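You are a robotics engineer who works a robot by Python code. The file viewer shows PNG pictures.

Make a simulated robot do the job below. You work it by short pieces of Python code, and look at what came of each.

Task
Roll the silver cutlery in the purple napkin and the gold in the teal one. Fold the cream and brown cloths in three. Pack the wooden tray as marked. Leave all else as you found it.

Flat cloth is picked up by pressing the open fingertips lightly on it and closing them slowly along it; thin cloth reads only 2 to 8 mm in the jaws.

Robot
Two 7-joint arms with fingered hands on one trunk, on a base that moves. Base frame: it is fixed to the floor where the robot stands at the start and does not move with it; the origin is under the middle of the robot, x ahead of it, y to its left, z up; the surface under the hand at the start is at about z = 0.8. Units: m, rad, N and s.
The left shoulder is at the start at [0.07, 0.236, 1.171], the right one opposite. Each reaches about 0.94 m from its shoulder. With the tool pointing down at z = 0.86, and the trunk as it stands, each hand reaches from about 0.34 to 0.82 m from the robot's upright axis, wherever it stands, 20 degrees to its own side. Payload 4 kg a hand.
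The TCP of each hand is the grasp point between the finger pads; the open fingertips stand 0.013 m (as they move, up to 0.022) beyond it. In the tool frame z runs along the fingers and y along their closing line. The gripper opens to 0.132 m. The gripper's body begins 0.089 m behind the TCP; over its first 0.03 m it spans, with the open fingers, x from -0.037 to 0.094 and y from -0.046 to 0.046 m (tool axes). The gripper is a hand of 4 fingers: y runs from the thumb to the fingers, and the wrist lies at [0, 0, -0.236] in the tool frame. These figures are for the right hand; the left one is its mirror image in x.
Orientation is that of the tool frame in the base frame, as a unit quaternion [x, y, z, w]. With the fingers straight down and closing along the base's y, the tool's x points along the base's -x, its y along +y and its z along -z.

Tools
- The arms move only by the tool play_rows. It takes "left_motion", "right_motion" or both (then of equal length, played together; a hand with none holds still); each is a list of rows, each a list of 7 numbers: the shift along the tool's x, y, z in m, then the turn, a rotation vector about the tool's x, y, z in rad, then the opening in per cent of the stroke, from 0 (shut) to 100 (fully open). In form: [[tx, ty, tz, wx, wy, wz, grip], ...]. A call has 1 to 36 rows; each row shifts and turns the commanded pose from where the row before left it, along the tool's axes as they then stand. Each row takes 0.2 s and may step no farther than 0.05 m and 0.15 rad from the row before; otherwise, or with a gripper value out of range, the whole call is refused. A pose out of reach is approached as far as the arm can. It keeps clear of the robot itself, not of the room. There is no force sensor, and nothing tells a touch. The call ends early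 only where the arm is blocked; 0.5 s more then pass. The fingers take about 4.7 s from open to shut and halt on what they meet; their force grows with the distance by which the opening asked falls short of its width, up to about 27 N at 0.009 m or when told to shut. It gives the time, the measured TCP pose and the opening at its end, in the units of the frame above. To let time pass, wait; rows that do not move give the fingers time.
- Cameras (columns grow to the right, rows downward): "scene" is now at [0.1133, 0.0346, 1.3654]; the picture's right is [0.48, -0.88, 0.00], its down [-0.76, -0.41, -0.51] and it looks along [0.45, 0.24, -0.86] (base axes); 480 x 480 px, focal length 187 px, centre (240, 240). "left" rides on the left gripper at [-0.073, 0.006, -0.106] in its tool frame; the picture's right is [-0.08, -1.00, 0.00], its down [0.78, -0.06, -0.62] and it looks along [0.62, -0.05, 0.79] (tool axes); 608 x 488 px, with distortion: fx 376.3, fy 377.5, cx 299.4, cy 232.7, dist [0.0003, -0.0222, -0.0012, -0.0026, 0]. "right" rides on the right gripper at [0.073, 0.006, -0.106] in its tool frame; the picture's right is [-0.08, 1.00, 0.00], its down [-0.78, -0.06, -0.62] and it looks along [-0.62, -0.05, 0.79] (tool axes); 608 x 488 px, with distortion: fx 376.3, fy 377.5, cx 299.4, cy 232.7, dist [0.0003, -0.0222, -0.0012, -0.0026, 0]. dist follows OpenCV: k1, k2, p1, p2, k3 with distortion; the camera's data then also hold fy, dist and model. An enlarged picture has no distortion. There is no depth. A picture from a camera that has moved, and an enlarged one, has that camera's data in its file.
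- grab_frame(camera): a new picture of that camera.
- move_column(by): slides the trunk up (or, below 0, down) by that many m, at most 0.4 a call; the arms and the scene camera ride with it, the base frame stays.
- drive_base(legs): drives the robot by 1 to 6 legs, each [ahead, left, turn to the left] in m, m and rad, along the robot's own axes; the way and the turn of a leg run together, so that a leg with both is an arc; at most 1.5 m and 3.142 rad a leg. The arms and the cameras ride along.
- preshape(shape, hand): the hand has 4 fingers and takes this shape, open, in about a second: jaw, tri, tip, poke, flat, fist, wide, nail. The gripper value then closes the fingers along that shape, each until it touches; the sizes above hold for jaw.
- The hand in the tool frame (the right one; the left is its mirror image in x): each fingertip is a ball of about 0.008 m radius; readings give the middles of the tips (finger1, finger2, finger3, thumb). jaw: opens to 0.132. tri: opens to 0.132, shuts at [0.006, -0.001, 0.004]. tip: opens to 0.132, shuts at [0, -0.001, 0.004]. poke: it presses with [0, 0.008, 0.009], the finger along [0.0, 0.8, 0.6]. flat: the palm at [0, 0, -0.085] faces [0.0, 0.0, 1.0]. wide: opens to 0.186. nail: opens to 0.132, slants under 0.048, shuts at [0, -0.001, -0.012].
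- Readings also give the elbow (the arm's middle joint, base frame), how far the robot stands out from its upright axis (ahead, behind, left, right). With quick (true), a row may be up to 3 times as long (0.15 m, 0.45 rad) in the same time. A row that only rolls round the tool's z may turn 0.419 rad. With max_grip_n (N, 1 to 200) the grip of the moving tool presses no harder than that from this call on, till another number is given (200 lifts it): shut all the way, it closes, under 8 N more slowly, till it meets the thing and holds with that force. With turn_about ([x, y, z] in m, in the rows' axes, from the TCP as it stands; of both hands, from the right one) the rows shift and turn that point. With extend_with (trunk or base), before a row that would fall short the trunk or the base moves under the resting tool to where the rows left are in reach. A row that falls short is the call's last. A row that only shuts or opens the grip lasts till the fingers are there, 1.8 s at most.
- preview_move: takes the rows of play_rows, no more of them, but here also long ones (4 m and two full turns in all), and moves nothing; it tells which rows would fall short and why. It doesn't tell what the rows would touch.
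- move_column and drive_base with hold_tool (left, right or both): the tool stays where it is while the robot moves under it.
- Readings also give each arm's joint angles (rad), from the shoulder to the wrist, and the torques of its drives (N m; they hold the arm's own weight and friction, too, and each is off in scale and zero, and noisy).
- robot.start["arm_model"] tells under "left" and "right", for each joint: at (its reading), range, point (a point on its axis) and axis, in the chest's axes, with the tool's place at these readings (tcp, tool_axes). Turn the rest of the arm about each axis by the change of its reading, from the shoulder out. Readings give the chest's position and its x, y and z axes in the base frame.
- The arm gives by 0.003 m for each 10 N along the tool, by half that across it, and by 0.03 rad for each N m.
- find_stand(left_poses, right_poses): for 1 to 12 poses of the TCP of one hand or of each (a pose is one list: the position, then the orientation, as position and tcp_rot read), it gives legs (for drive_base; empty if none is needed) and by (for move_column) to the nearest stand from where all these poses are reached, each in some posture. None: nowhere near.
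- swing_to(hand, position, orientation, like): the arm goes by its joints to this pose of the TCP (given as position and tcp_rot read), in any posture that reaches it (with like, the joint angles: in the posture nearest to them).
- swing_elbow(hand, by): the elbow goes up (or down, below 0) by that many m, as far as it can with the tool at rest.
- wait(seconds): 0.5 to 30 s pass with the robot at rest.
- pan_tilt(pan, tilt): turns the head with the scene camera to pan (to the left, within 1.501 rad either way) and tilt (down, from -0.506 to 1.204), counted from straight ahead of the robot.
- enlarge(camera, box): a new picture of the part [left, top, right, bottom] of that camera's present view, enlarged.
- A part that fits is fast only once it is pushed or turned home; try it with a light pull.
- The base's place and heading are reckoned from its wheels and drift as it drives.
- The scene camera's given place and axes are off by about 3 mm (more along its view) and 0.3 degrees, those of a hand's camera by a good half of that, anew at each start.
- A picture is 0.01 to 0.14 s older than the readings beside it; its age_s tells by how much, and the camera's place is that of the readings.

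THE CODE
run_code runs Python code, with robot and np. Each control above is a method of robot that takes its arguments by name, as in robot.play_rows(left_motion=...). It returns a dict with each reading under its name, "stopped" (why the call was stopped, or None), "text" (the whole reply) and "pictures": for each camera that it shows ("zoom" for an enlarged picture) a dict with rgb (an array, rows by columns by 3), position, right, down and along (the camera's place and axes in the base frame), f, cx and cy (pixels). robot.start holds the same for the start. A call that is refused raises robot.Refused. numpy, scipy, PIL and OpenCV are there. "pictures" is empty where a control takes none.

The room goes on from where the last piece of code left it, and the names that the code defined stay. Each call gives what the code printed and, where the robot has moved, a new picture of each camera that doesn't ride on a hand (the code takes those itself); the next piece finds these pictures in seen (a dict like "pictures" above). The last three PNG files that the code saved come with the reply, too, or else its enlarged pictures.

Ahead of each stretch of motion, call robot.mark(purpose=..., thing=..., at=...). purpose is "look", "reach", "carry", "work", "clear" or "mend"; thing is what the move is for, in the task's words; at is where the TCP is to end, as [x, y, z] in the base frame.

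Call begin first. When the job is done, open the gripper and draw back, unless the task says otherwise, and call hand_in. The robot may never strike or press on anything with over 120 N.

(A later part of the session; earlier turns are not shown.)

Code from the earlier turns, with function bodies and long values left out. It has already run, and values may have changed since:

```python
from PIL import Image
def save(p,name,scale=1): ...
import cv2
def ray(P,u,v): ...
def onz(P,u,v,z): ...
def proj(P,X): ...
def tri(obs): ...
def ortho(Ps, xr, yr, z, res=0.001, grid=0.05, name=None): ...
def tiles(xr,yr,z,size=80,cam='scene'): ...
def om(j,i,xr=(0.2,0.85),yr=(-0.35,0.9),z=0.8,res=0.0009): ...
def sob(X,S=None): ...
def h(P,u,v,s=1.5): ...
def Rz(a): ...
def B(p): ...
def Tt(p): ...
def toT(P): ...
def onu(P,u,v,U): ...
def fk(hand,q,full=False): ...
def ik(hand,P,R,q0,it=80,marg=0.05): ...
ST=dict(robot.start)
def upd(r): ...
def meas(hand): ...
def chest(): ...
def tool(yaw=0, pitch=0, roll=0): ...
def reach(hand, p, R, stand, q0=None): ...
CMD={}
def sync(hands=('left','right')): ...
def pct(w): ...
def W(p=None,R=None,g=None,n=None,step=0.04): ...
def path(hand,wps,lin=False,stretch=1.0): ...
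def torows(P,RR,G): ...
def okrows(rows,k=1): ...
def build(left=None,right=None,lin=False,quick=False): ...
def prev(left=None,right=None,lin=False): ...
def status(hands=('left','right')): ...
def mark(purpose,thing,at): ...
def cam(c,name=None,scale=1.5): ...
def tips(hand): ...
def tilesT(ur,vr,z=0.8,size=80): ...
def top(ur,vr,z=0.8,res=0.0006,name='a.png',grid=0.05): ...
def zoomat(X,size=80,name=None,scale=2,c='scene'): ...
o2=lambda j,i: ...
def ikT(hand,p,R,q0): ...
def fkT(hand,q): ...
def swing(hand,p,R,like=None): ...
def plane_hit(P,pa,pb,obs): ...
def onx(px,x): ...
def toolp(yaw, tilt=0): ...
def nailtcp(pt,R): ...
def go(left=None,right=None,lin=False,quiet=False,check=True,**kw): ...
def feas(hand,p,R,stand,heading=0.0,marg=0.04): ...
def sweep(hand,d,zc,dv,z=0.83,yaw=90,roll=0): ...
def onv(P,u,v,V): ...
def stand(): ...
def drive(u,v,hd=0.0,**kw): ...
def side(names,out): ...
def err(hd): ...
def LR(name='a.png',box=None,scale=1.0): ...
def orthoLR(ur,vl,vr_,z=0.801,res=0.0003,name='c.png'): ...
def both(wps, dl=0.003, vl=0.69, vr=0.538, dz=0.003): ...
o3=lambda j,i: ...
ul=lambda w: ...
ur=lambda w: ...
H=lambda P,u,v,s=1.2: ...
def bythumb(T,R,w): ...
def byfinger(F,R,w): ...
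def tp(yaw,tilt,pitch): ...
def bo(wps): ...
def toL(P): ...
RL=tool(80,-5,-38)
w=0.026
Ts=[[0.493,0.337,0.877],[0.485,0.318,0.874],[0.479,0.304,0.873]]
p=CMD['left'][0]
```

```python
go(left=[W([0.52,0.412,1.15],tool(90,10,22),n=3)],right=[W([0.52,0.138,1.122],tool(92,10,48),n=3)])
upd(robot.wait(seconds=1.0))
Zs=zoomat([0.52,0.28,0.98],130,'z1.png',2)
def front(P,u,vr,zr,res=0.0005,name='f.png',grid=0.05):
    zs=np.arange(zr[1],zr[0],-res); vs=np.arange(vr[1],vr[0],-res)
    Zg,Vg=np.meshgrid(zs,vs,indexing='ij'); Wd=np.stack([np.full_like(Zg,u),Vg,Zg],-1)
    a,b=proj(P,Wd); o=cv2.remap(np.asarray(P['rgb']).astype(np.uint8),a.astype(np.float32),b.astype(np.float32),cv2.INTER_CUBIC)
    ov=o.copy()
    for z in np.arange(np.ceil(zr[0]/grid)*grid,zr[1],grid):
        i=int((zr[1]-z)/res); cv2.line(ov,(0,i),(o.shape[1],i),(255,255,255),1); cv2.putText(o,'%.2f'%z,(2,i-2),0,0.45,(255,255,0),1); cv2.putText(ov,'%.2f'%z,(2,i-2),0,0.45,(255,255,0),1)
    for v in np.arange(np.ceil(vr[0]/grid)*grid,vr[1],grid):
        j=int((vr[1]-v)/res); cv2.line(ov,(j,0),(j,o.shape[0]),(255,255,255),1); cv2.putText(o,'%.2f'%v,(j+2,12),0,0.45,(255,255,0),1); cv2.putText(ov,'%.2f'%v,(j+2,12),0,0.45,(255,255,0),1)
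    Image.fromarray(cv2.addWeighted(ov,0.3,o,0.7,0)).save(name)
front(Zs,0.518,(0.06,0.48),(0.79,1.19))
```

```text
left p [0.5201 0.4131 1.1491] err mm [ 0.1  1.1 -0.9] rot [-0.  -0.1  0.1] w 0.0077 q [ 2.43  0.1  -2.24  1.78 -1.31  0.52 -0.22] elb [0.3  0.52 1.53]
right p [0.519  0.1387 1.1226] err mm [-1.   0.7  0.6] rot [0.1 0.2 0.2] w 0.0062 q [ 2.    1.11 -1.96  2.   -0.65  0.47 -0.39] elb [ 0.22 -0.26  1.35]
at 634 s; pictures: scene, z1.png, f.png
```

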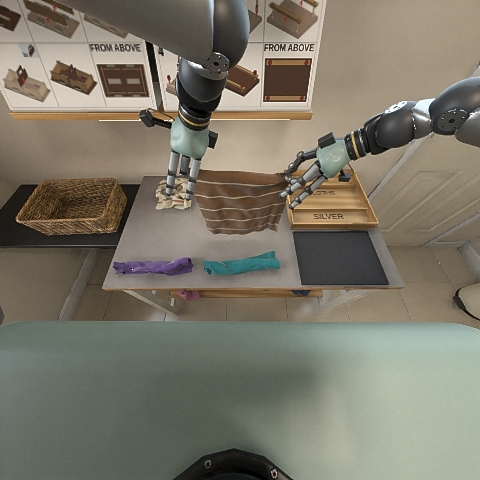

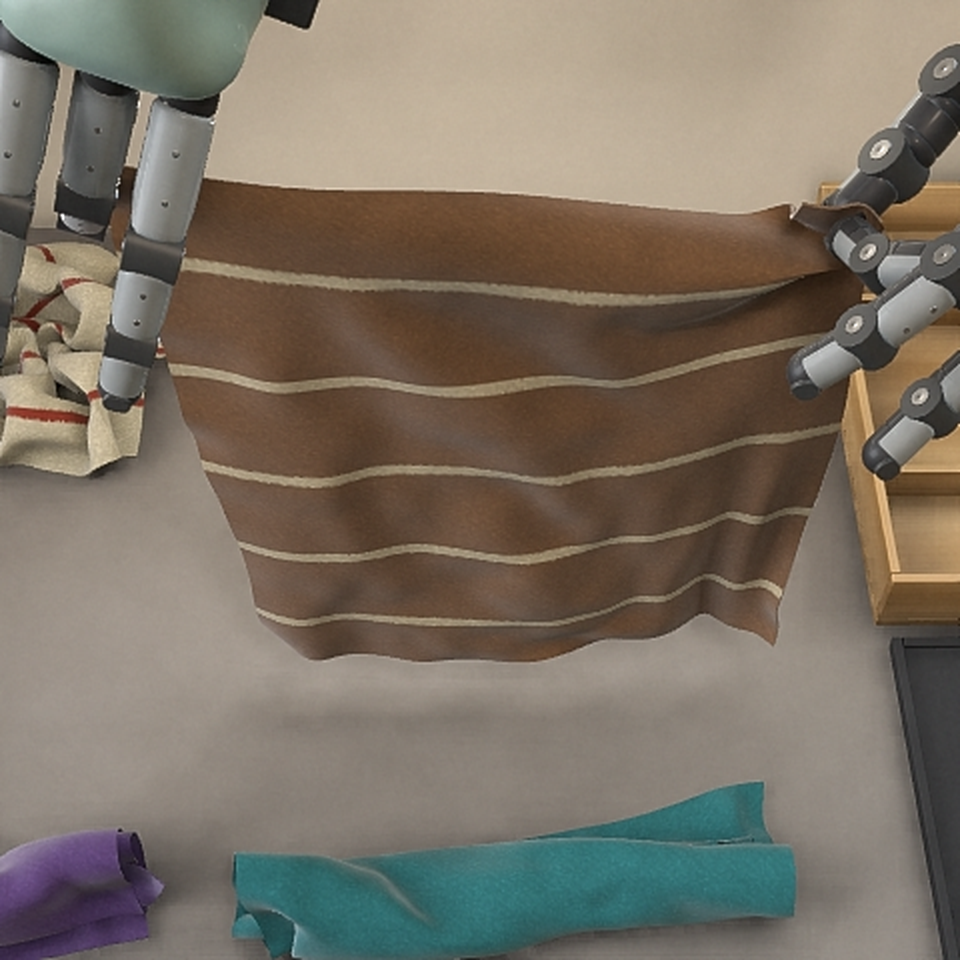

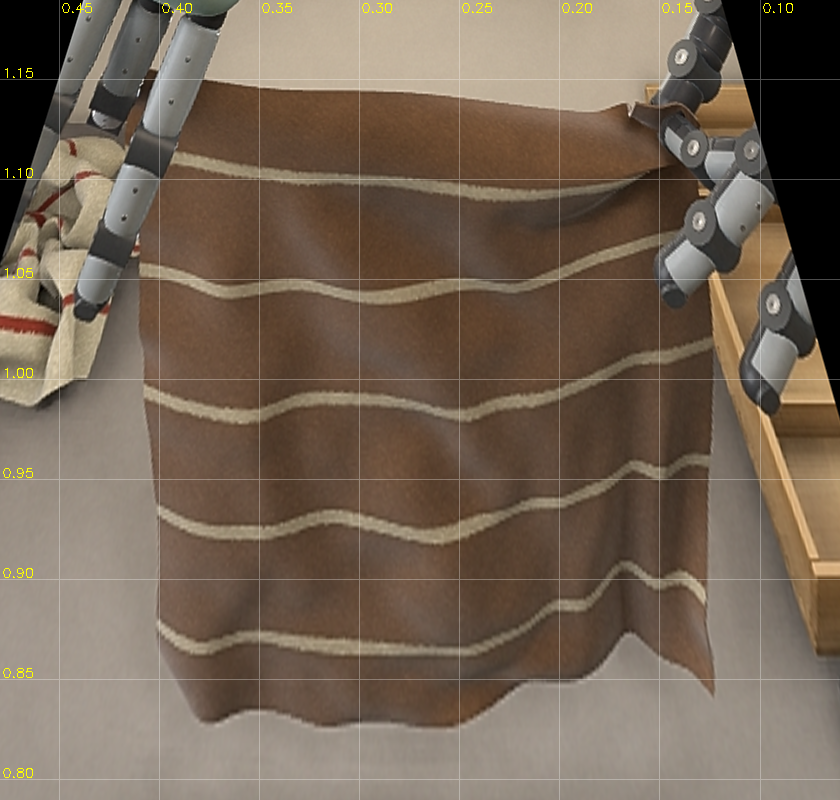

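```python
status()
import inspect
P=cam('scene','s.png',2)
```

```text
left p [0.5203 0.4132 1.1491] err mm [ 0.3  1.2 -0.9] rot [ 0.  -0.1  0. ] w 0.0077 q [ 2.43  0.1  -2.24  1.78 -1.31  0.52 -0.22] elb [0.3  0.52 1.53]
right p [0.5192 0.1387 1.1225] err mm [-0.8  0.7  0.5] rot [0.1 0.2 0.2] w 0.0062 q [ 2.    1.11 -1.96  2.   -0.65  0.47 -0.39] elb [ 0.22 -0.26  1.35]
at 634 s; pictures: s.png
```

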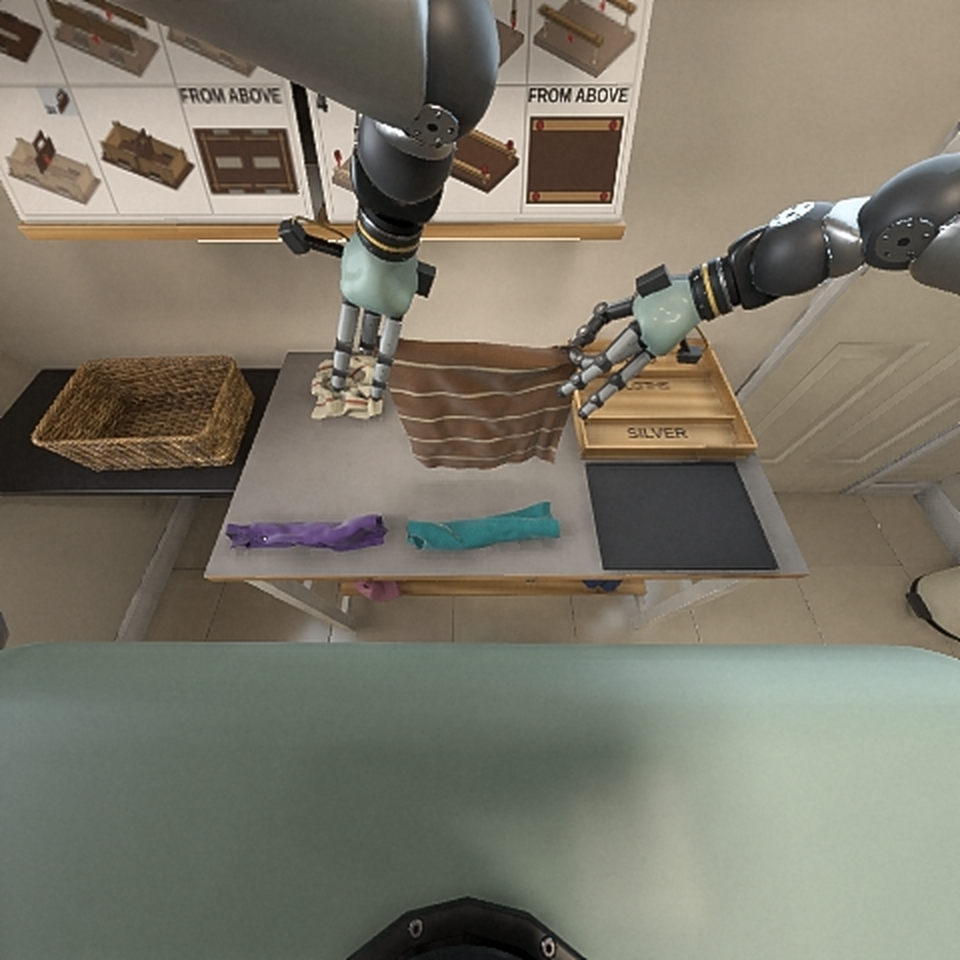

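```python
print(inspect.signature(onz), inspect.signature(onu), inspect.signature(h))
print('cam',P['position'])
for z in (0,0.3,0.5): print('bin',z,onz(P,908/2,597/2,z), onz(P,945/2,570/2,z))
print('shelf end',onu(P,626/2,224/2,0.70),onu(P,623/2,238/2,0.70))
Z=zoomat([0.7,0.06,1.18],90,'z.png',1.5)
print(ST['text'] if 'text' in ST else ST.keys())
```

```text
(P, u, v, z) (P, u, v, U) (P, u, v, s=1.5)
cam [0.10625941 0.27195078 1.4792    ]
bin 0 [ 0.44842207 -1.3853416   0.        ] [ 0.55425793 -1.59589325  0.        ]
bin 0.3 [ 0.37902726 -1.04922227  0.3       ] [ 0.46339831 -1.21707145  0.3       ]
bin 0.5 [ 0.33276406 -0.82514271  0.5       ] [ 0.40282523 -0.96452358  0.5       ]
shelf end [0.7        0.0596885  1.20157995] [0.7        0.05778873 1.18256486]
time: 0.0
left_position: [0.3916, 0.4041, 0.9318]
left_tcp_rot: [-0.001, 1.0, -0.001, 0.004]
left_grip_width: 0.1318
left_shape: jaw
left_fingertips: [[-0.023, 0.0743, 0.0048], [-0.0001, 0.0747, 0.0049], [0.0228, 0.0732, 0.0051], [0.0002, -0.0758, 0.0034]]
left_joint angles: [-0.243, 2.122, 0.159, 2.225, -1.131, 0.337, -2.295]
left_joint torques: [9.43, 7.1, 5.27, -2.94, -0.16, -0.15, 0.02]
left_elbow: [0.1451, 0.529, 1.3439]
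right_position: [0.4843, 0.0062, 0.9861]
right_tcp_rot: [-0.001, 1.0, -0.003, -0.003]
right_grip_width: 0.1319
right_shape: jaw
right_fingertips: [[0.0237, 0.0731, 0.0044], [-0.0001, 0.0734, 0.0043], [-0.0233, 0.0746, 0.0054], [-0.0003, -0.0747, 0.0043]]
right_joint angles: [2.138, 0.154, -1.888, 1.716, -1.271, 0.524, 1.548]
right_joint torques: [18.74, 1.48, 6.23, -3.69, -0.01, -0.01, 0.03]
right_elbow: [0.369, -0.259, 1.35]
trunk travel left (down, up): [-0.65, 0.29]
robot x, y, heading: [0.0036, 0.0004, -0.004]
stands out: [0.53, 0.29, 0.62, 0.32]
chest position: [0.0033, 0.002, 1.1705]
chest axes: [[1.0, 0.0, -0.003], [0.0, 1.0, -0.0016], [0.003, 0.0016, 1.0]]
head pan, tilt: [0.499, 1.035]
at 634 s; pictures: z.png
```

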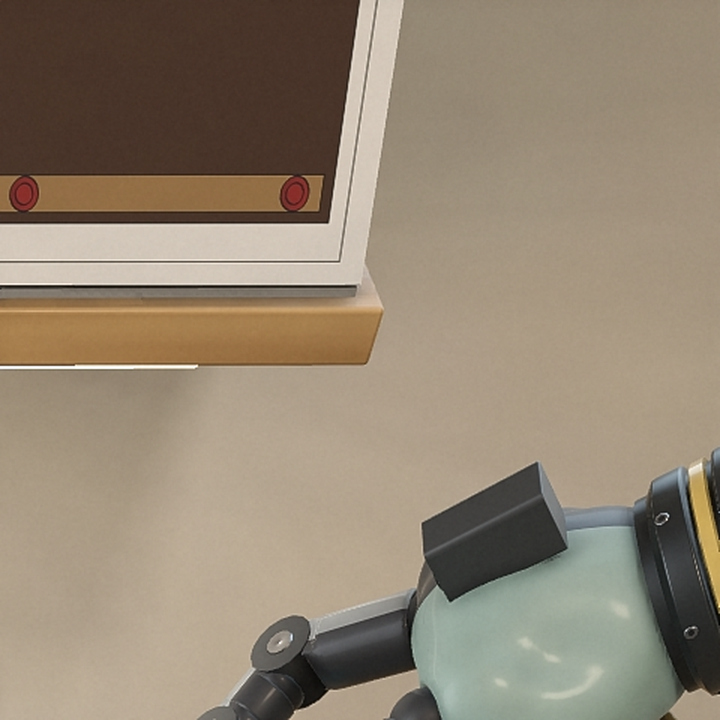

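```python
Pshelf=Z
mark('carry','brown cloth',[0.53,0.02,1.15])
drive(-0.01,-0.1135)
status()
P=cam('scene','s.png',2)
Z2=zoomat([0.7,0.06,1.18],90,'z.png',1.5)
```

```text
stand [-0.0108 -0.1181  0.0042]
left p [0.5228 0.0239 1.1488] err mm [0. 0. 0.] rot [0. 0. 0.] w 0.0077 q [ 2.43  0.11 -2.24  1.78 -1.31  0.52 -0.22] elb [0.3  0.13 1.53]
right p [ 0.5225 -0.2507  1.1227] err mm [0. 0. 0.] rot [0. 0. 0.] w 0.0062 q [ 2.    1.11 -1.96  2.   -0.65  0.47 -0.39] elb [ 0.23 -0.65  1.35]
at 638 s; pictures: scene, s.png, z.png
```

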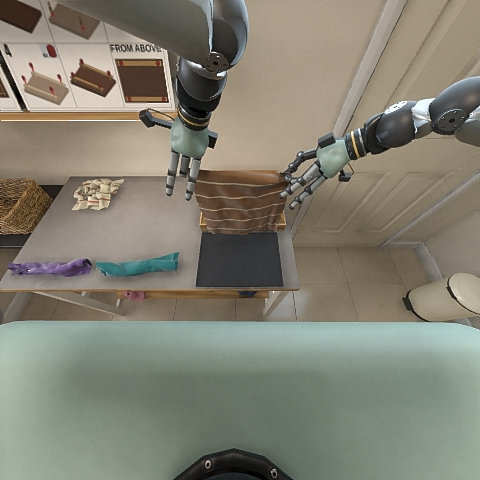

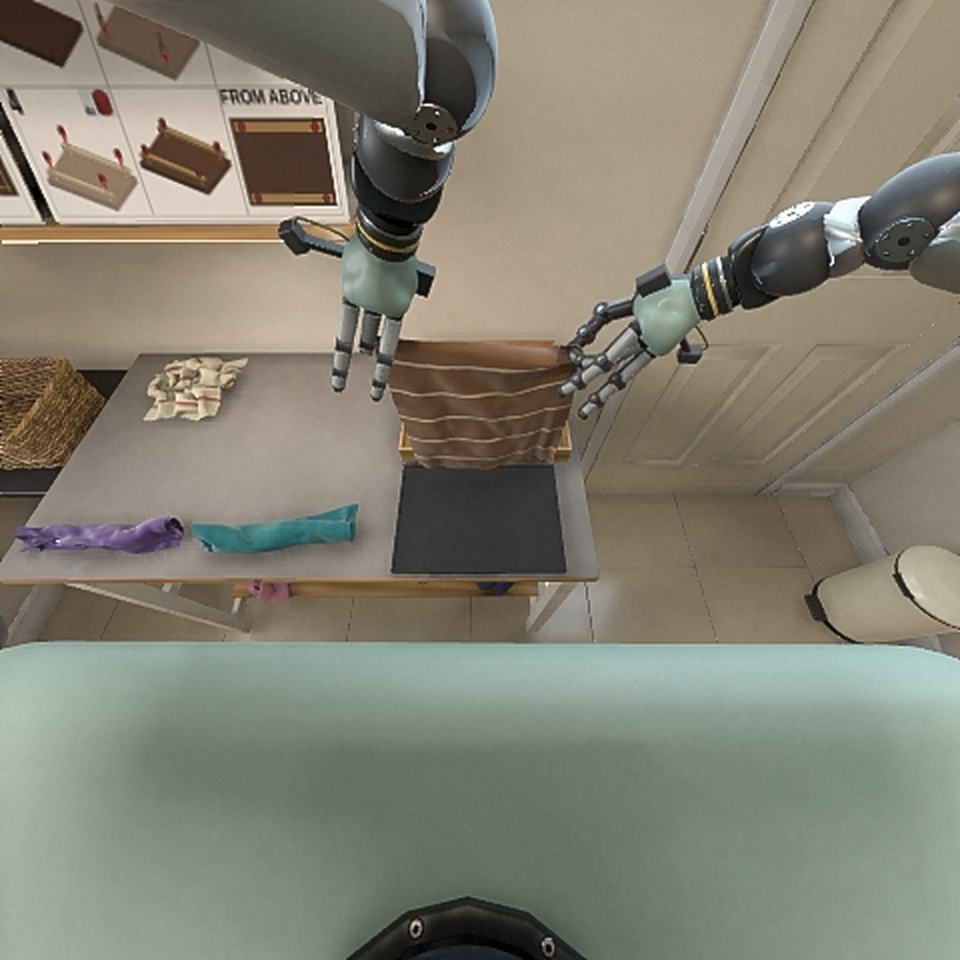

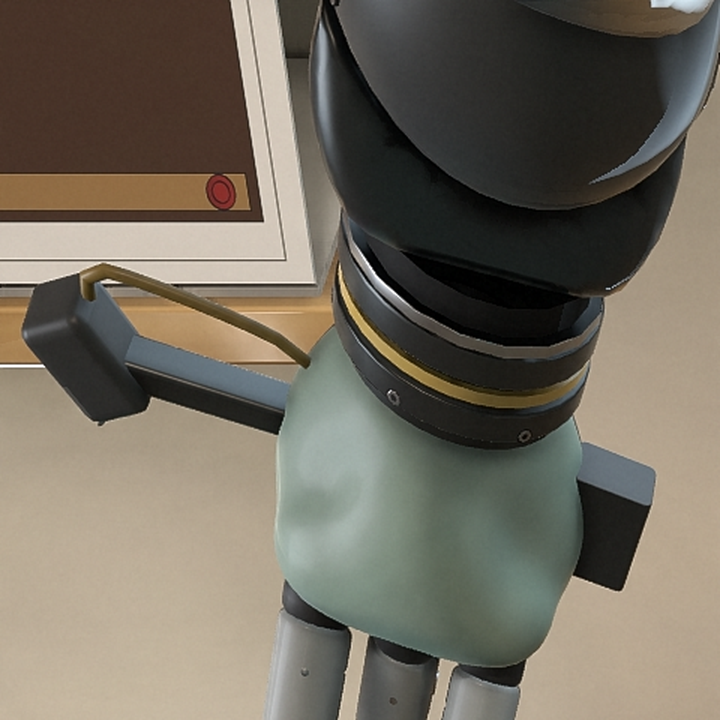

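```python
print(tri([h(Pshelf,294,194),h(Z2,220,191)]))
print(tri([h(Pshelf,358,285),h(Z2,317,283)]))
Zc=zoomat([0.53,-0.125,0.95],130,'z.png',1.8)
L=cam('left','l.png',1.3); Rr=cam('right','r.png',1.3)
```

```text
(array([0.71460035, 0.09794342, 1.23006821]), [2.492072329202455e-05, 2.4920723291932016e-05])
(array([0.7048165 , 0.06957416, 1.20559455]), [8.78212191848238e-05, 8.782121918509558e-05])
at 638 s; pictures: z.png, l.png, r.png
```

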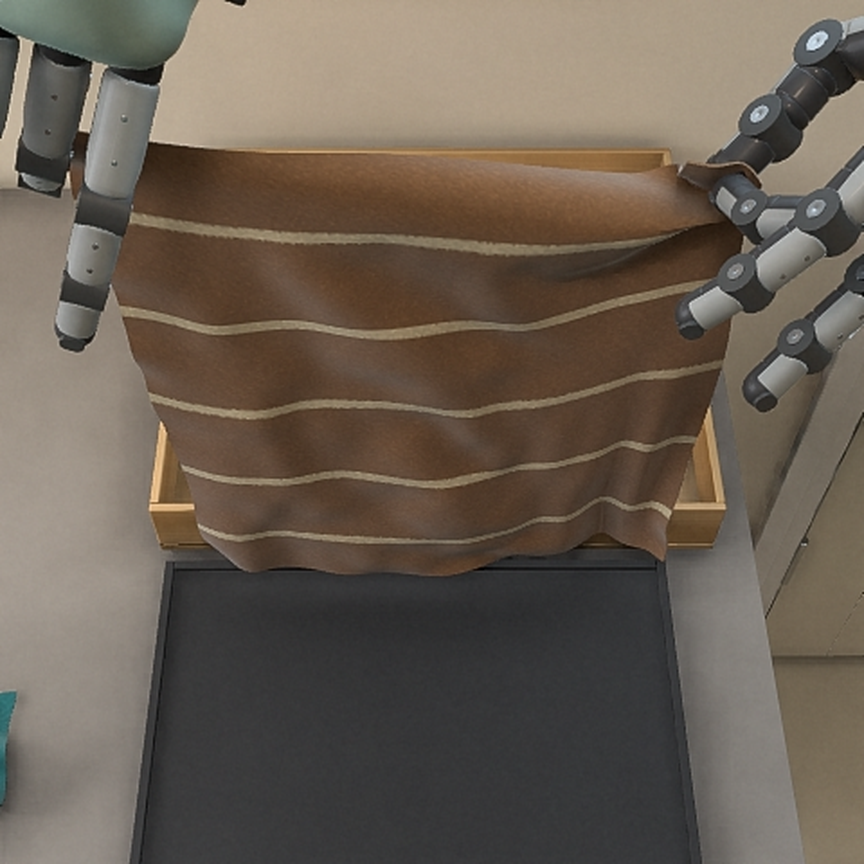

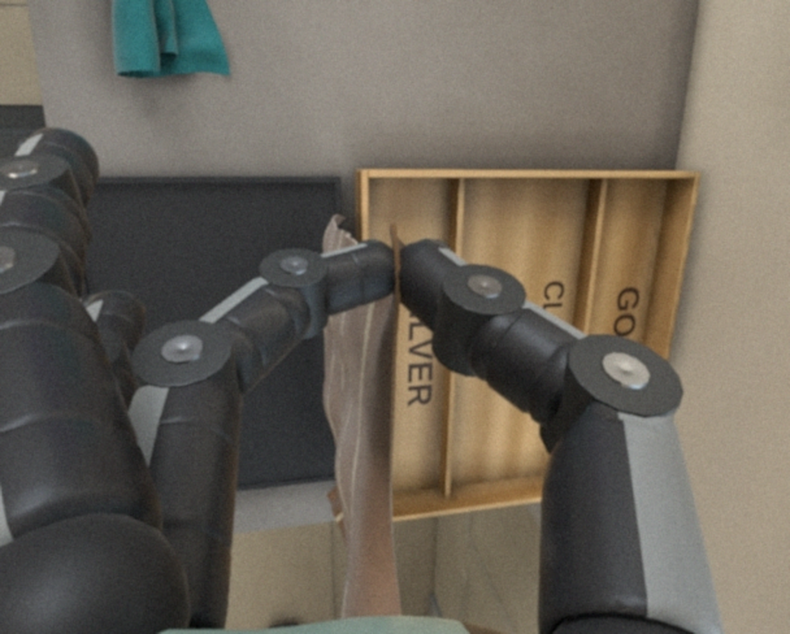

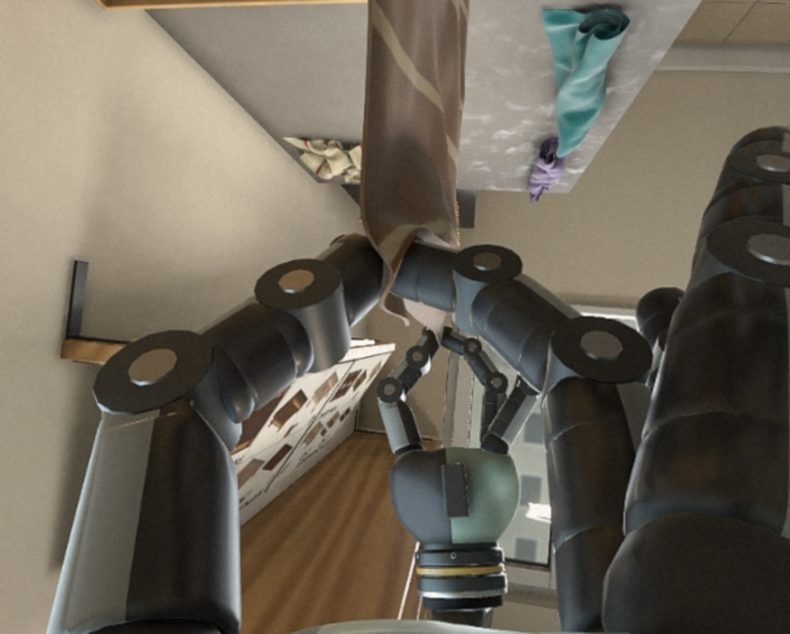

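```python
for x,y in [(150,503),(726,504),(668,150)]: print('tray',onz(Zc,x/1.8,y/1.8,0.85))
LL=L
for nm,x,y,z in [('near-left rim',357,171,0.85),('far-left rim',700,172,0.85),('div1',461,180,0.84),('div2',602,182,0.84),('div1 right',449,493,0.84)]: print(nm,onz(L,x/1.3,y/1.3,z))
Zl=toT(robot.enlarge(camera='left',box=[220,140,320,240])['pictures']['zoom']); save(Zl,'a.png',1.5)
Zl2=toT(robot.enlarge(camera='left',box=[220,330,320,430])['pictures']['zoom']); save(Zl2,'b.png',1.5)
Zb=zoomat([0.53,-0.125,0.85],90,'z.png',2.2)
```

```text
tray [0.55852707 0.05055239 0.85      ]
tray [ 0.55821231 -0.30679465  0.85      ]
tray [ 0.88480542 -0.30355987  0.85      ]
near-left rim [0.55407245 0.04161838 0.85      ]
far-left rim [0.89117733 0.04440909 0.85      ]
div1 [0.64961432 0.03444417 0.84      ]
div2 [0.79179759 0.03356336 0.84      ]
div1 right [ 0.65581281 -0.29885945  0.84      ]
at 638 s; pictures: a.png, b.png, z.png
```

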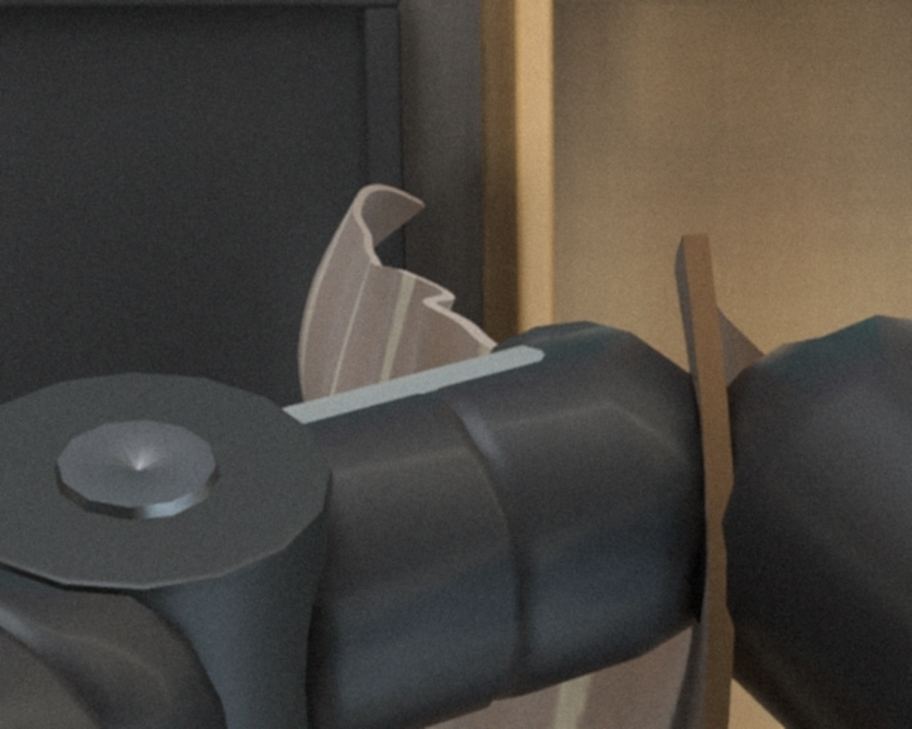

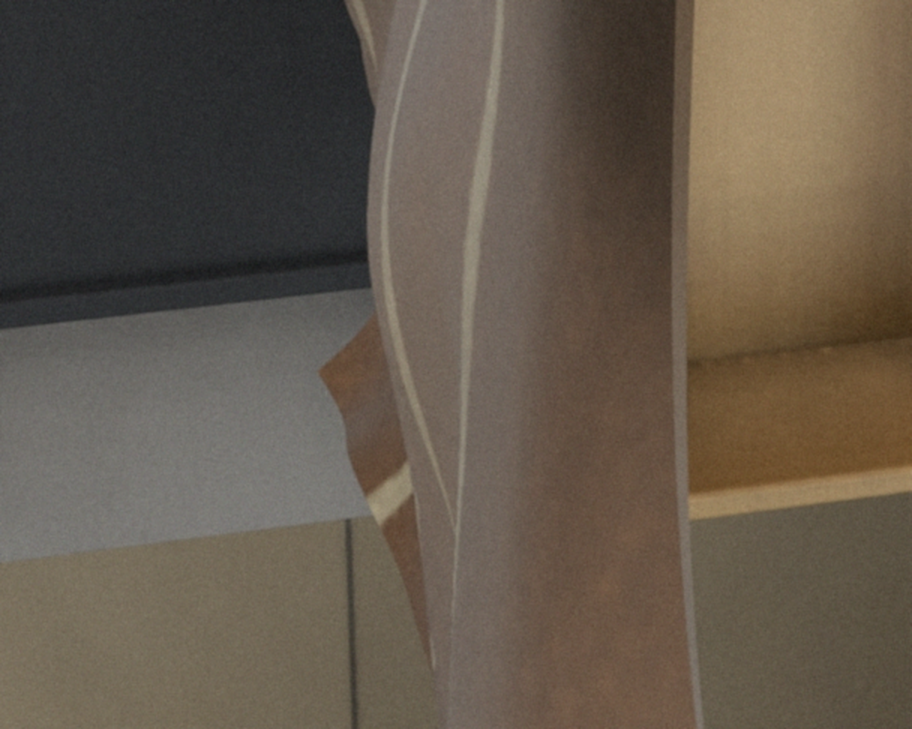

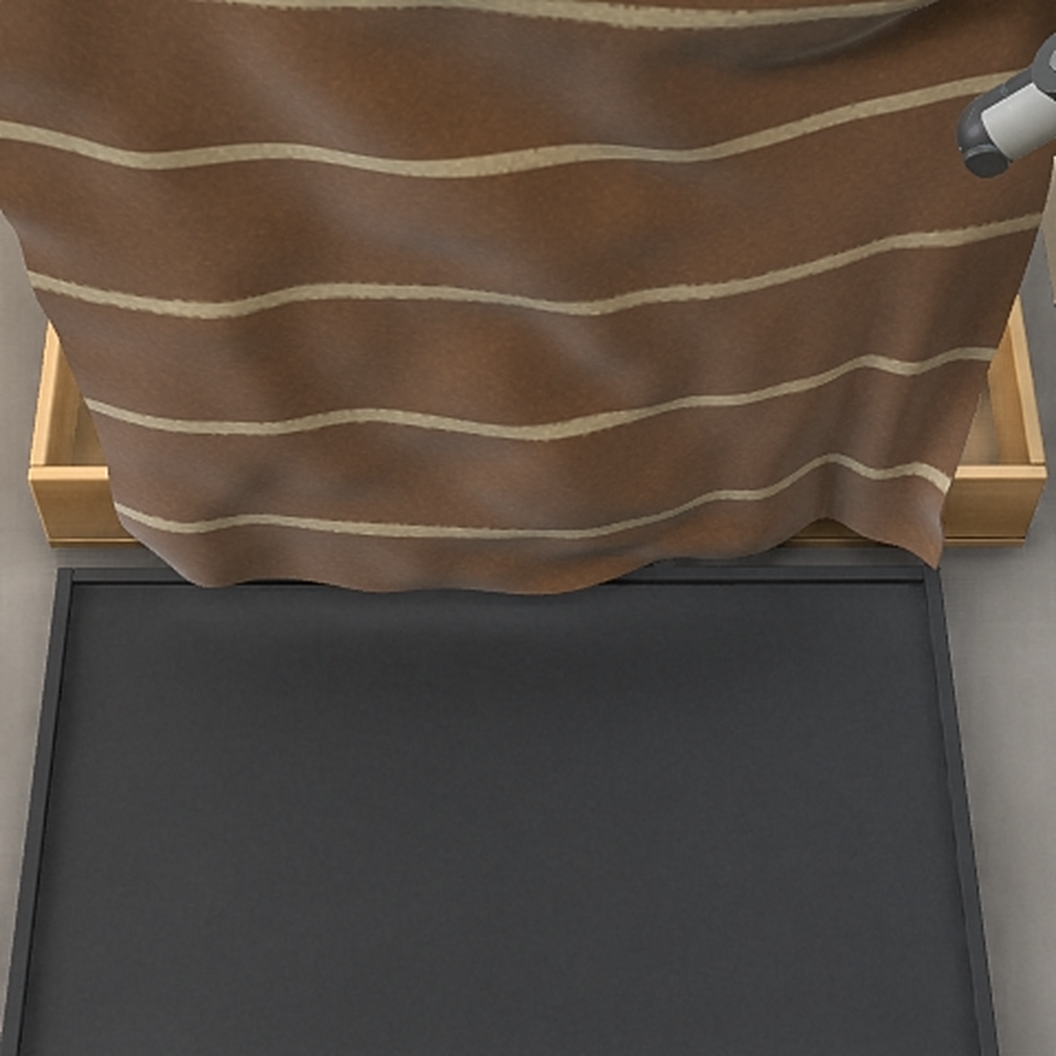

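```python
Zs=toL(Zb)
print('BR corner',tri([h(Zl2,319,373,1.5),h(Zs,936,569,2.2)]))
print('R stripe end',tri([h(Zl2,374,510,1.5),h(Zs,949,485,2.2)]))
print('L stripe end',tri([h(Zl,360,205,1.5),h(Zs,118,510,2.2)]))
print('L stripe2 end',tri([h(Zl,368,238,1.5),h(Zs,85,403,2.2)]))
print(tips('left')); print(tips('right'))
def camclear(p,R):
    pts=[[-x,y,z] for x in (0.06,0.105) for y in (-0.015,0.025) for z in (-0.09,-0.14)]
    pts+=[[0.047*np.cos(a),0.047*np.sin(a),z] for a in np.linspace(0,6.28,12) for z in (-0.1,-0.15,-0.2,-0.25,-0.3)]
    X=np.array(p)+np.array(pts)@R.T
    lo=np.array([0.70,0.052,1.17]); hi=np.array([0.95,1,1.7])
    d=np.linalg.norm(np.maximum(np.maximum(lo-X,X-hi),0),axis=1); return d.min().round(3)
for pit in (10,20,30,40):
    for rl in (22,30,36):
        print(pit,rl,[camclear([u,0.015,z],tool(90,pit,rl)) for u,z in [(0.68,1.13),(0.72,1.08),(0.77,1.03),(0.78,1.01),(0.78,0.87)]])
```

```text
BR corner (array([ 0.52056009, -0.27090799,  0.85461553]), [0.0014057968387352546, 0.0014057968387352333])
R stripe end (array([ 0.52723159, -0.26877539,  0.89399653]), [0.0008337331599379491, 0.0008337331599382296])
L stripe end (array([0.53168423, 0.00598124, 0.87224289]), [0.000978830099679076, 0.0009788300996791534])
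L stripe2 end (array([0.52830061, 0.00802743, 0.93439539]), [0.0008268900871413842, 0.000826890087141353])
[[0.44642175 0.05120406 1.14097635]
 [0.51944183 0.02478133 1.14546274]
 [0.44650833 0.00786869 1.12357037]
 [0.53165583 0.02443856 1.14947409]]
[[ 0.43767295 -0.25806412  1.09271994]
 [ 0.51880923 -0.24836767  1.12091679]
 [ 0.44589376 -0.22477907  1.12657469]
 [ 0.5317035  -0.25025619  1.12313297]]
10 22 [np.float64(0.021), np.float64(0.0), np.float64(0.0), np.float64(0.0), np.float64(0.103)]
10 30 [np.float64(0.021), np.float64(0.0), np.float64(0.008), np.float64(0.013), np.float64(0.127)]
10 36 [np.float64(0.022), np.float64(0.006), np.float64(0.007), np.float64(0.025), np.float64(0.129)]
20 22 [np.float64(0.037), np.float64(0.0), np.float64(0.0), np.float64(0.0), np.float64(0.104)]
20 30 [np.float64(0.037), np.float64(0.0), np.float64(0.008), np.float64(0.008), np.float64(0.13)]
20 36 [np.float64(0.037), np.float64(0.005), np.float64(0.007), np.float64(0.024), np.float64(0.132)]
30 22 [np.float64(0.052), np.float64(0.012), np.float64(0.0), np.float64(0.001), np.float64(0.115)]
30 30 [np.float64(0.052), np.float64(0.012), np.float64(0.01), np.float64(0.01), np.float64(0.136)]
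30 36 [np.float64(0.052), np.float64(0.012), np.float64(0.009), np.float64(0.022), np.float64(0.137)]
40 22 [np.float64(0.066), np.float64(0.026), np.float64(0.008), np.float64(0.012), np.float64(0.137)]
40 30 [np.float64(0.066), np.float64(0.026), np.float64(0.01), np.float64(0.008), np.float64(0.146)]
40 36 [np.float64(0.066), np.float64(0.026), np.float64(0.015), np.float64(0.021), np.float64(0.145)]
at 638 s; pictures: none, as the robot has not moved
```

```python
def tipsT(hand):
    p,R=meas(hand); return (np.array(tips(hand))-p)@R
TL,TR=tipsT('left'),tipsT('right'); print(TL.round(3),TR.round(3))
vl,vr=0.012,-0.263
# (u,z left, dz right, pitch, rollL, rollR)
path=[(0.60,1.165,-0.040,18,32,46),(0.668,1.145,-0.040,28,40,44),(0.668,1.118,-0.040,32,42,44),(0.725,1.068,-0.040,36,42,44),(0.78,1.018,-0.040,30,42,44),
      (0.74,1.003,-0.040,25,36,42),(0.658,0.921,-0.035,8,22,35),(0.70,0.902,-0.02,3,15,28),(0.74,0.872,-0.01,0,10,20),(0.762,0.858,-0.005,0,10,18)]
def mk(path,step=0.025):
    l=[W([u,vl,z],tool(90,p,a),None,None,step) for u,z,d,p,a,b in path]; r=[W([u-0.003,vr,z+d],tool(91,p,b),None,None,step) for u,z,d,p,a,b in path]
    return dict(left=l,right=r)
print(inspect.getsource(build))
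m=mk(path)
for a,b in zip(m['left'],m['right']):
    print(np.round(a['p'],3),camclear(a['p'],a['R']),'L low',(a['p']+TL@a['R'].T)[[0,2]].round(3).tolist(),'R',(b['p']+TR@b['R'].T)[[0,2]].round(3).tolist())
r=prev(**m)
```

```text
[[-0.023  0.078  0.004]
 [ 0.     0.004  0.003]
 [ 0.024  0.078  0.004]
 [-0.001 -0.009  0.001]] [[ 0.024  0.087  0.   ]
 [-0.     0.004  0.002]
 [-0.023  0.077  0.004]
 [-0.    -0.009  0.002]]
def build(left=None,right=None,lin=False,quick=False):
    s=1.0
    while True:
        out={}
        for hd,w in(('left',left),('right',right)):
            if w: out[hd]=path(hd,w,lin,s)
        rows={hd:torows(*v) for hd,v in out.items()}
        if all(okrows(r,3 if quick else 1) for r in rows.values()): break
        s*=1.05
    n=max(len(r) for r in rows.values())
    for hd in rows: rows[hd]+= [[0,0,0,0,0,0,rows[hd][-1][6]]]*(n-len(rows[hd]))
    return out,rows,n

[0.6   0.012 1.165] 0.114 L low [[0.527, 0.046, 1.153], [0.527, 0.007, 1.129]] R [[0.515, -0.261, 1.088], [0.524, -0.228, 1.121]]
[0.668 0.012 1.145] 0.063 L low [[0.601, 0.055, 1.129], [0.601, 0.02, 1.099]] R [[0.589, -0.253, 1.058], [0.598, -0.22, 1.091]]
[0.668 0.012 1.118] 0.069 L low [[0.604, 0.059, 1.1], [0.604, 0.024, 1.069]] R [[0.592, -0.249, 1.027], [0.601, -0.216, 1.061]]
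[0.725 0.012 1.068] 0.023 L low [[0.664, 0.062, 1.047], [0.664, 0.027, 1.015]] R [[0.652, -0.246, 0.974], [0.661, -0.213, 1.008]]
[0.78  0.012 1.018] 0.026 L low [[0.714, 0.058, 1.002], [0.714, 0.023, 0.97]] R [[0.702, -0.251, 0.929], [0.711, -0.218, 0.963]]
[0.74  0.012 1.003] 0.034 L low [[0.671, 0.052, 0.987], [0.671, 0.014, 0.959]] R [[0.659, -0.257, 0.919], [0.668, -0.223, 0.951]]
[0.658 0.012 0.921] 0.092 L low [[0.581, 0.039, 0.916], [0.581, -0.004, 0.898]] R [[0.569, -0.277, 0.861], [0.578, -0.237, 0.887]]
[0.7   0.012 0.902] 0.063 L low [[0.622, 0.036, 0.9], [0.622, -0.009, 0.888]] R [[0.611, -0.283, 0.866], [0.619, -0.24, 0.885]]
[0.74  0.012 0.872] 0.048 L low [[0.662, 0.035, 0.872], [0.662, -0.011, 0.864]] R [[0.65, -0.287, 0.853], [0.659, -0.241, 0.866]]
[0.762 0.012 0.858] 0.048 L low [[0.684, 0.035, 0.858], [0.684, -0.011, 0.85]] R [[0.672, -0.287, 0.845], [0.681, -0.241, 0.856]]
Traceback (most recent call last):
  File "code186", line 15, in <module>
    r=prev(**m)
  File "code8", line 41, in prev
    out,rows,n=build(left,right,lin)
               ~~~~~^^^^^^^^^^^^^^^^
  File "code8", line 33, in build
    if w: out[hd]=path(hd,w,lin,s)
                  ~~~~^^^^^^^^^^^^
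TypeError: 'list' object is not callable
at 638 s; pictures: none, as the robot has not moved
```

```python
import linecache
PATH1=path
src=''.join(linecache.getlines(build.__code__.co_filename))
import ast
i=src.index('def path('); j=src.index('def torows(')
exec(src[i:j],globals())
def mk(pp,step=0.025):
    l=[];r=[]; last=CMD['left'][0]
    for u,z,d,p,a,b in pp:
        n=max(2,int(np.ceil(np.hypot(u-last[0],z-last[2])/step))); last=[u,0,z]
        l.append(W([u,vl,z],tool(90,p,a),None,n)); r.append(W([u-0.003,vr,z+d],tool(91,p,b),None,n))
    return dict(left=l,right=r)
r=prev(**mk(PATH1))
```

```text
preview 30 rows: left hand would fall short: row 16, 25, 26, 27, 28, 29, 30 (row 16: joint 2, 3 at its end (1 is at the shoulder); short by 0.004 m and 0.017 rad; no clear posture reaches the last pose from here; it does with the base 0.1 m ahead and 0.0 to the left; it does with the tool turned by [0.07, -0.506, -0.087] rad about the base axes; with extend_with the robot looks for a place from which the rows are in reach)
right hand would fall short: row 28, 29, 30 (row 28: joint 3 at its end (1 is at the shoulder); short by 0.006 m and 0.017 rad; the last pose is in reach with the trunk moved by -0.1 m; with extend_with the robot looks for a place from which the rows are in reach)
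left fingertips at the la
at 638 s; pictures: scene
```

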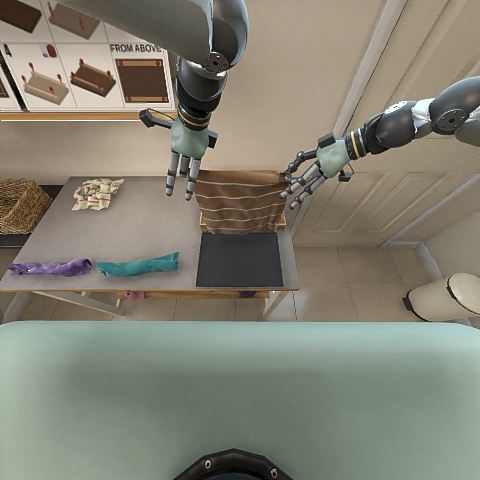

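```python
def show(pp):
    m=mk(pp)
    for a,b in zip(m['left'],m['right']):
        print(np.round(a['p'],3),camclear(a['p'],a['R']),'L',(a['p']+TL@a['R'].T)[[0,2]].round(3).tolist(),'R',(b['p']+TR@b['R'].T)[[0,2]].round(3).tolist())
    out,rows,n=build(**m); print('min shelf clearance',min(camclear(p,R) for p,R in zip(*out['left'][:2])))
    r=prev(**m)
PATH1=[(0.60,1.165,-0.040,20,30,46),(0.668,1.145,-0.040,32,36,44),(0.668,1.118,-0.040,36,38,44),(0.725,1.068,-0.040,42,40,44),(0.78,1.016,-0.040,40,40,44),
      (0.74,1.002,-0.040,32,36,42),(0.658,0.921,-0.032,6,20,33),(0.70,0.905,-0.02,8,14,24),(0.745,0.882,-0.008,13,8,16),(0.762,0.862,-0.003,15,6,14)]
show(PATH1)
```

```text
[0.6   0.012 1.165] 0.117 L [[0.528, 0.047, 1.15], [0.528, 0.007, 1.127]] R [[0.516, -0.259, 1.086], [0.525, -0.226, 1.12]]
[0.668 0.012 1.145] 0.067 L [[0.604, 0.057, 1.122], [0.604, 0.019, 1.095]] R [[0.592, -0.249, 1.054], [0.601, -0.216, 1.088]]
[0.668 0.012 1.118] 0.073 L [[0.607, 0.06, 1.093], [0.607, 0.024, 1.064]] R [[0.595, -0.246, 1.024], [0.604, -0.213, 1.058]]
[0.725 0.012 1.068] 0.026 L [[0.67, 0.065, 1.04], [0.67, 0.029, 1.01]] R [[0.658, -0.241, 0.969], [0.667, -0.209, 1.004]]
[0.78  0.012 1.016] 0.028 L [[0.723, 0.064, 0.99], [0.723, 0.028, 0.96]] R [[0.711, -0.243, 0.918], [0.72, -0.211, 0.953]]
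[0.74  0.012 1.002] 0.037 L [[0.676, 0.057, 0.979], [0.676, 0.019, 0.952]] R [[0.664, -0.251, 0.911], [0.673, -0.217, 0.943]]
[0.658 0.012 0.921] 0.091 L [[0.581, 0.038, 0.917], [0.581, -0.006, 0.901]] R [[0.569, -0.279, 0.867], [0.578, -0.238, 0.891]]
[0.7   0.012 0.905] 0.062 L [[0.623, 0.038, 0.896], [0.623, -0.007, 0.885]] R [[0.611, -0.281, 0.863], [0.62, -0.237, 0.881]]
[0.745 0.012 0.882] 0.038 L [[0.67, 0.038, 0.864], [0.67, -0.009, 0.857]] R [[0.658, -0.282, 0.848], [0.667, -0.236, 0.86]]
[0.762 0.012 0.862] 0.028 L [[0.688, 0.037, 0.84], [0.687, -0.009, 0.835]] R [[0.675, -0.282, 0.831], [0.685, -0.236, 0.841]]
min shelf clearance 0.01
preview 31 rows: every row is in reach
left fingertips at the last pose, as now bent (base frame): [[0.679, 0.12, 0.841], [0.751, 0.103, 0.86], [0.685, 0.074, 0.836], [0.765, 0.104, 0.864]]
right fingertips at the last pose, as now bent (base frame): [[0.705, -0.197, 0.832], [0.782, -0.168, 0.857], [0.709, -0.151, 0.841], [0.795, -0.167, 0.86]]
at 638 s; pictures: scene
```

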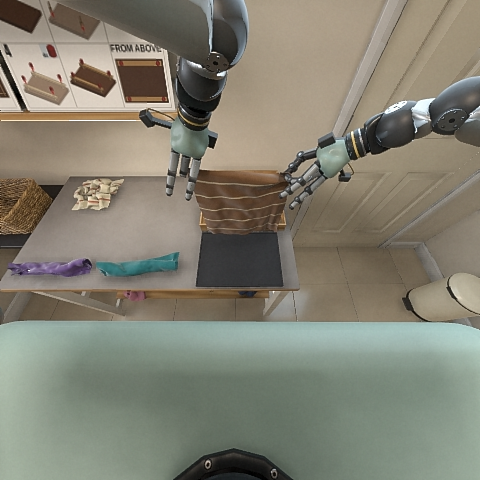

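```python
YL,YR=102,87
def mk(pp,step=0.02):
    l=[];r=[]; last=CMD['left'][0]
    for u,z,d,p,a,b in pp:
        n=max(2,int(np.ceil(np.hypot(u-last[0],z-last[2])/step))); last=[u,0,z]
        l.append(W([u,vl,z],tool(YL,p,a),None,n)); r.append(W([u-0.003,vr,z+d],tool(YR,p,b),None,n))
    return dict(left=l,right=r)
m=mk(PATH1); out,rows,n=build(**m); print('min shelf clearance',min(camclear(p,R) for p,R in zip(*out['left'][:2])))
t=prev(**m)['text']
if 'every row is in reach' in t:
    mark('work','brown cloth',[0.668,vl,1.125])
    go(**mk([(0.56,1.163,-0.038,16,26,47),(0.61,1.163,-0.040,22,31,46),(0.66,1.143,-0.040,32,36,44),(0.668,1.125,-0.040,36,38,44)]))
    Zb=zoomat([0.68,-0.125,0.93],110,'z.png',2)
    L=cam('left','l.png',1.5); Rr=cam('right','r.png',1.3)
```

```text
min shelf clearance 0.015
preview 35 rows: every row is in reach
left fingertips at the last pose, as now bent (base frame): [[0.678, 0.103, 0.839], [0.752, 0.102, 0.86], [0.692, 0.06, 0.837], [0.764, 0.106, 0.865]]
right fingertips at the last pose, as now bent (base frame): [[0.702, -0.191, 0.833], [0.782, -0.168, 0.857], [0.71, -0.145, 0.843], [0.795, -0.168, 0.86]]
left p [0.668  0.0104 1.1254] err mm [ 0.  -1.6  0.4] rot [-0.2 -0.  -0.2] w 0.0077 q [ 2.27 -0.16 -2.44  1.55 -1.22  0.04 -0.07] elb [0.33 0.04 1.49]
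right p [ 0.6656 -0.2624  1.0849] err mm [ 0.6  0.6 -0.1] rot [ 0.   0.3 -0.1] w 0.006 q [ 1.84  0.97 -1.98  1.86 -0.41 -0.03 -0.36] elb [ 0.27 -0.62  1.33]
at 641 s; pictures: scene, z.png, l.png, r.png
```

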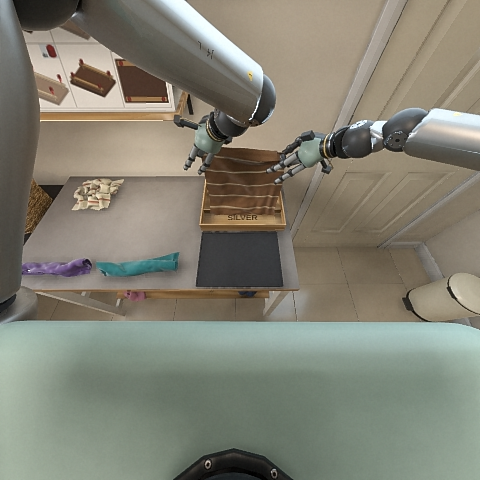

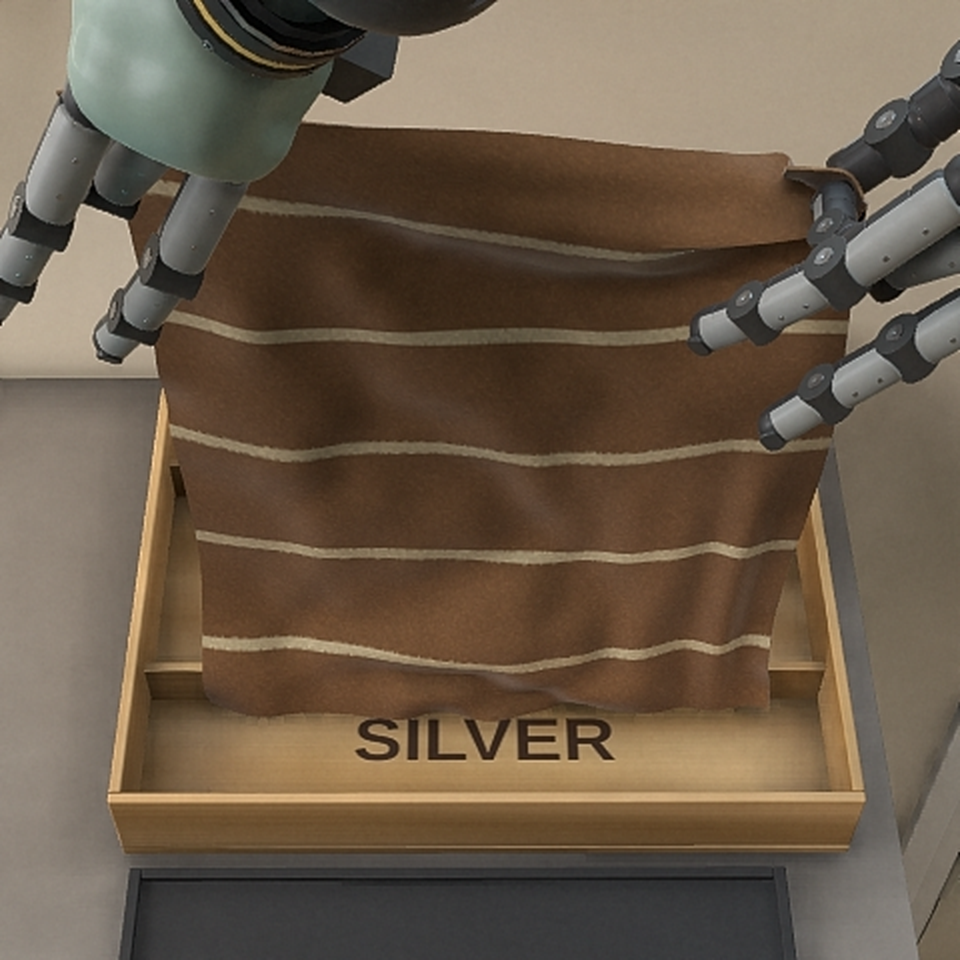

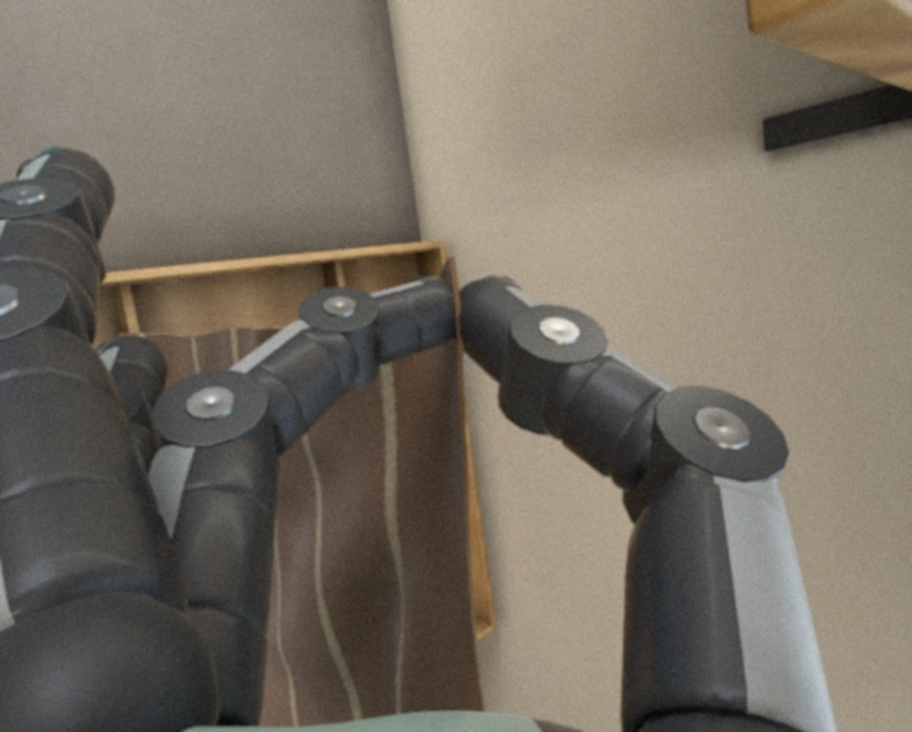

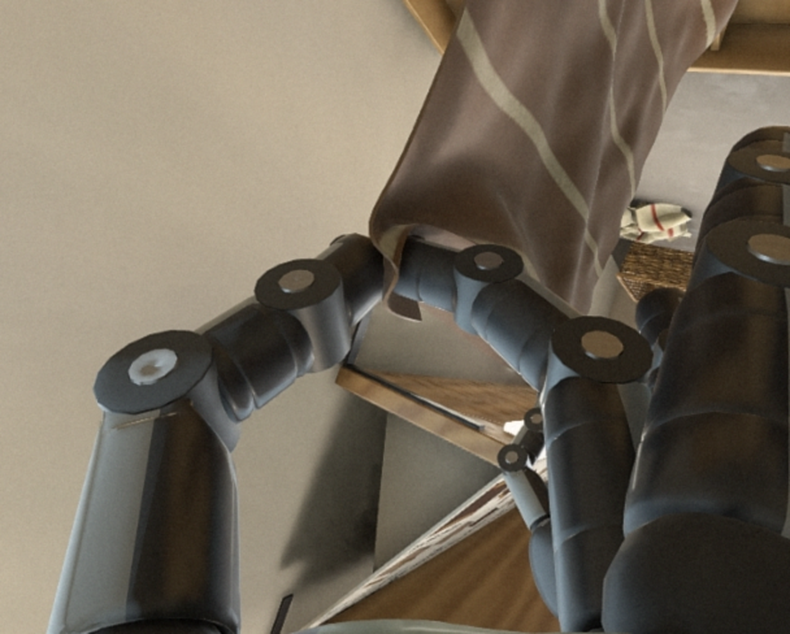

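```python
mark('work','brown cloth',[0.68,vl,1.13])
m=mk([(0.682,1.158,-0.040,36,38,44),(0.688,1.158,-0.040,36,38,44),(0.68,1.13,-0.040,36,38,44)],0.01)
m['left'][1]['n']=m['right'][1]['n']=4
out,rows,n=build(**m); print('min shelf clearance',min(camclear(p,R) for p,R in zip(*out['left'][:2])))
go(**m)
Zb=zoomat([0.68,-0.125,0.93],110,'z.png',2)
L=cam('left','l.png',1.5)
```

```text
min shelf clearance 0.071
left p [0.6793 0.01   1.1307] err mm [-0.7 -2.   0.7] rot [-0.2 -0.  -0.2] w 0.0077 q [ 2.23 -0.14 -2.4   1.48 -1.27  0.02 -0.14] elb [0.34 0.05 1.48]
right p [ 0.6773 -0.2624  1.0904] err mm [0.3 0.6 0.4] rot [ 0.1  0.2 -0.1] w 0.0059 q [ 1.82  0.95 -1.95  1.81 -0.42 -0.01 -0.36] elb [ 0.28 -0.62  1.33]
at 644 s; pictures: scene, z.png, l.png
```

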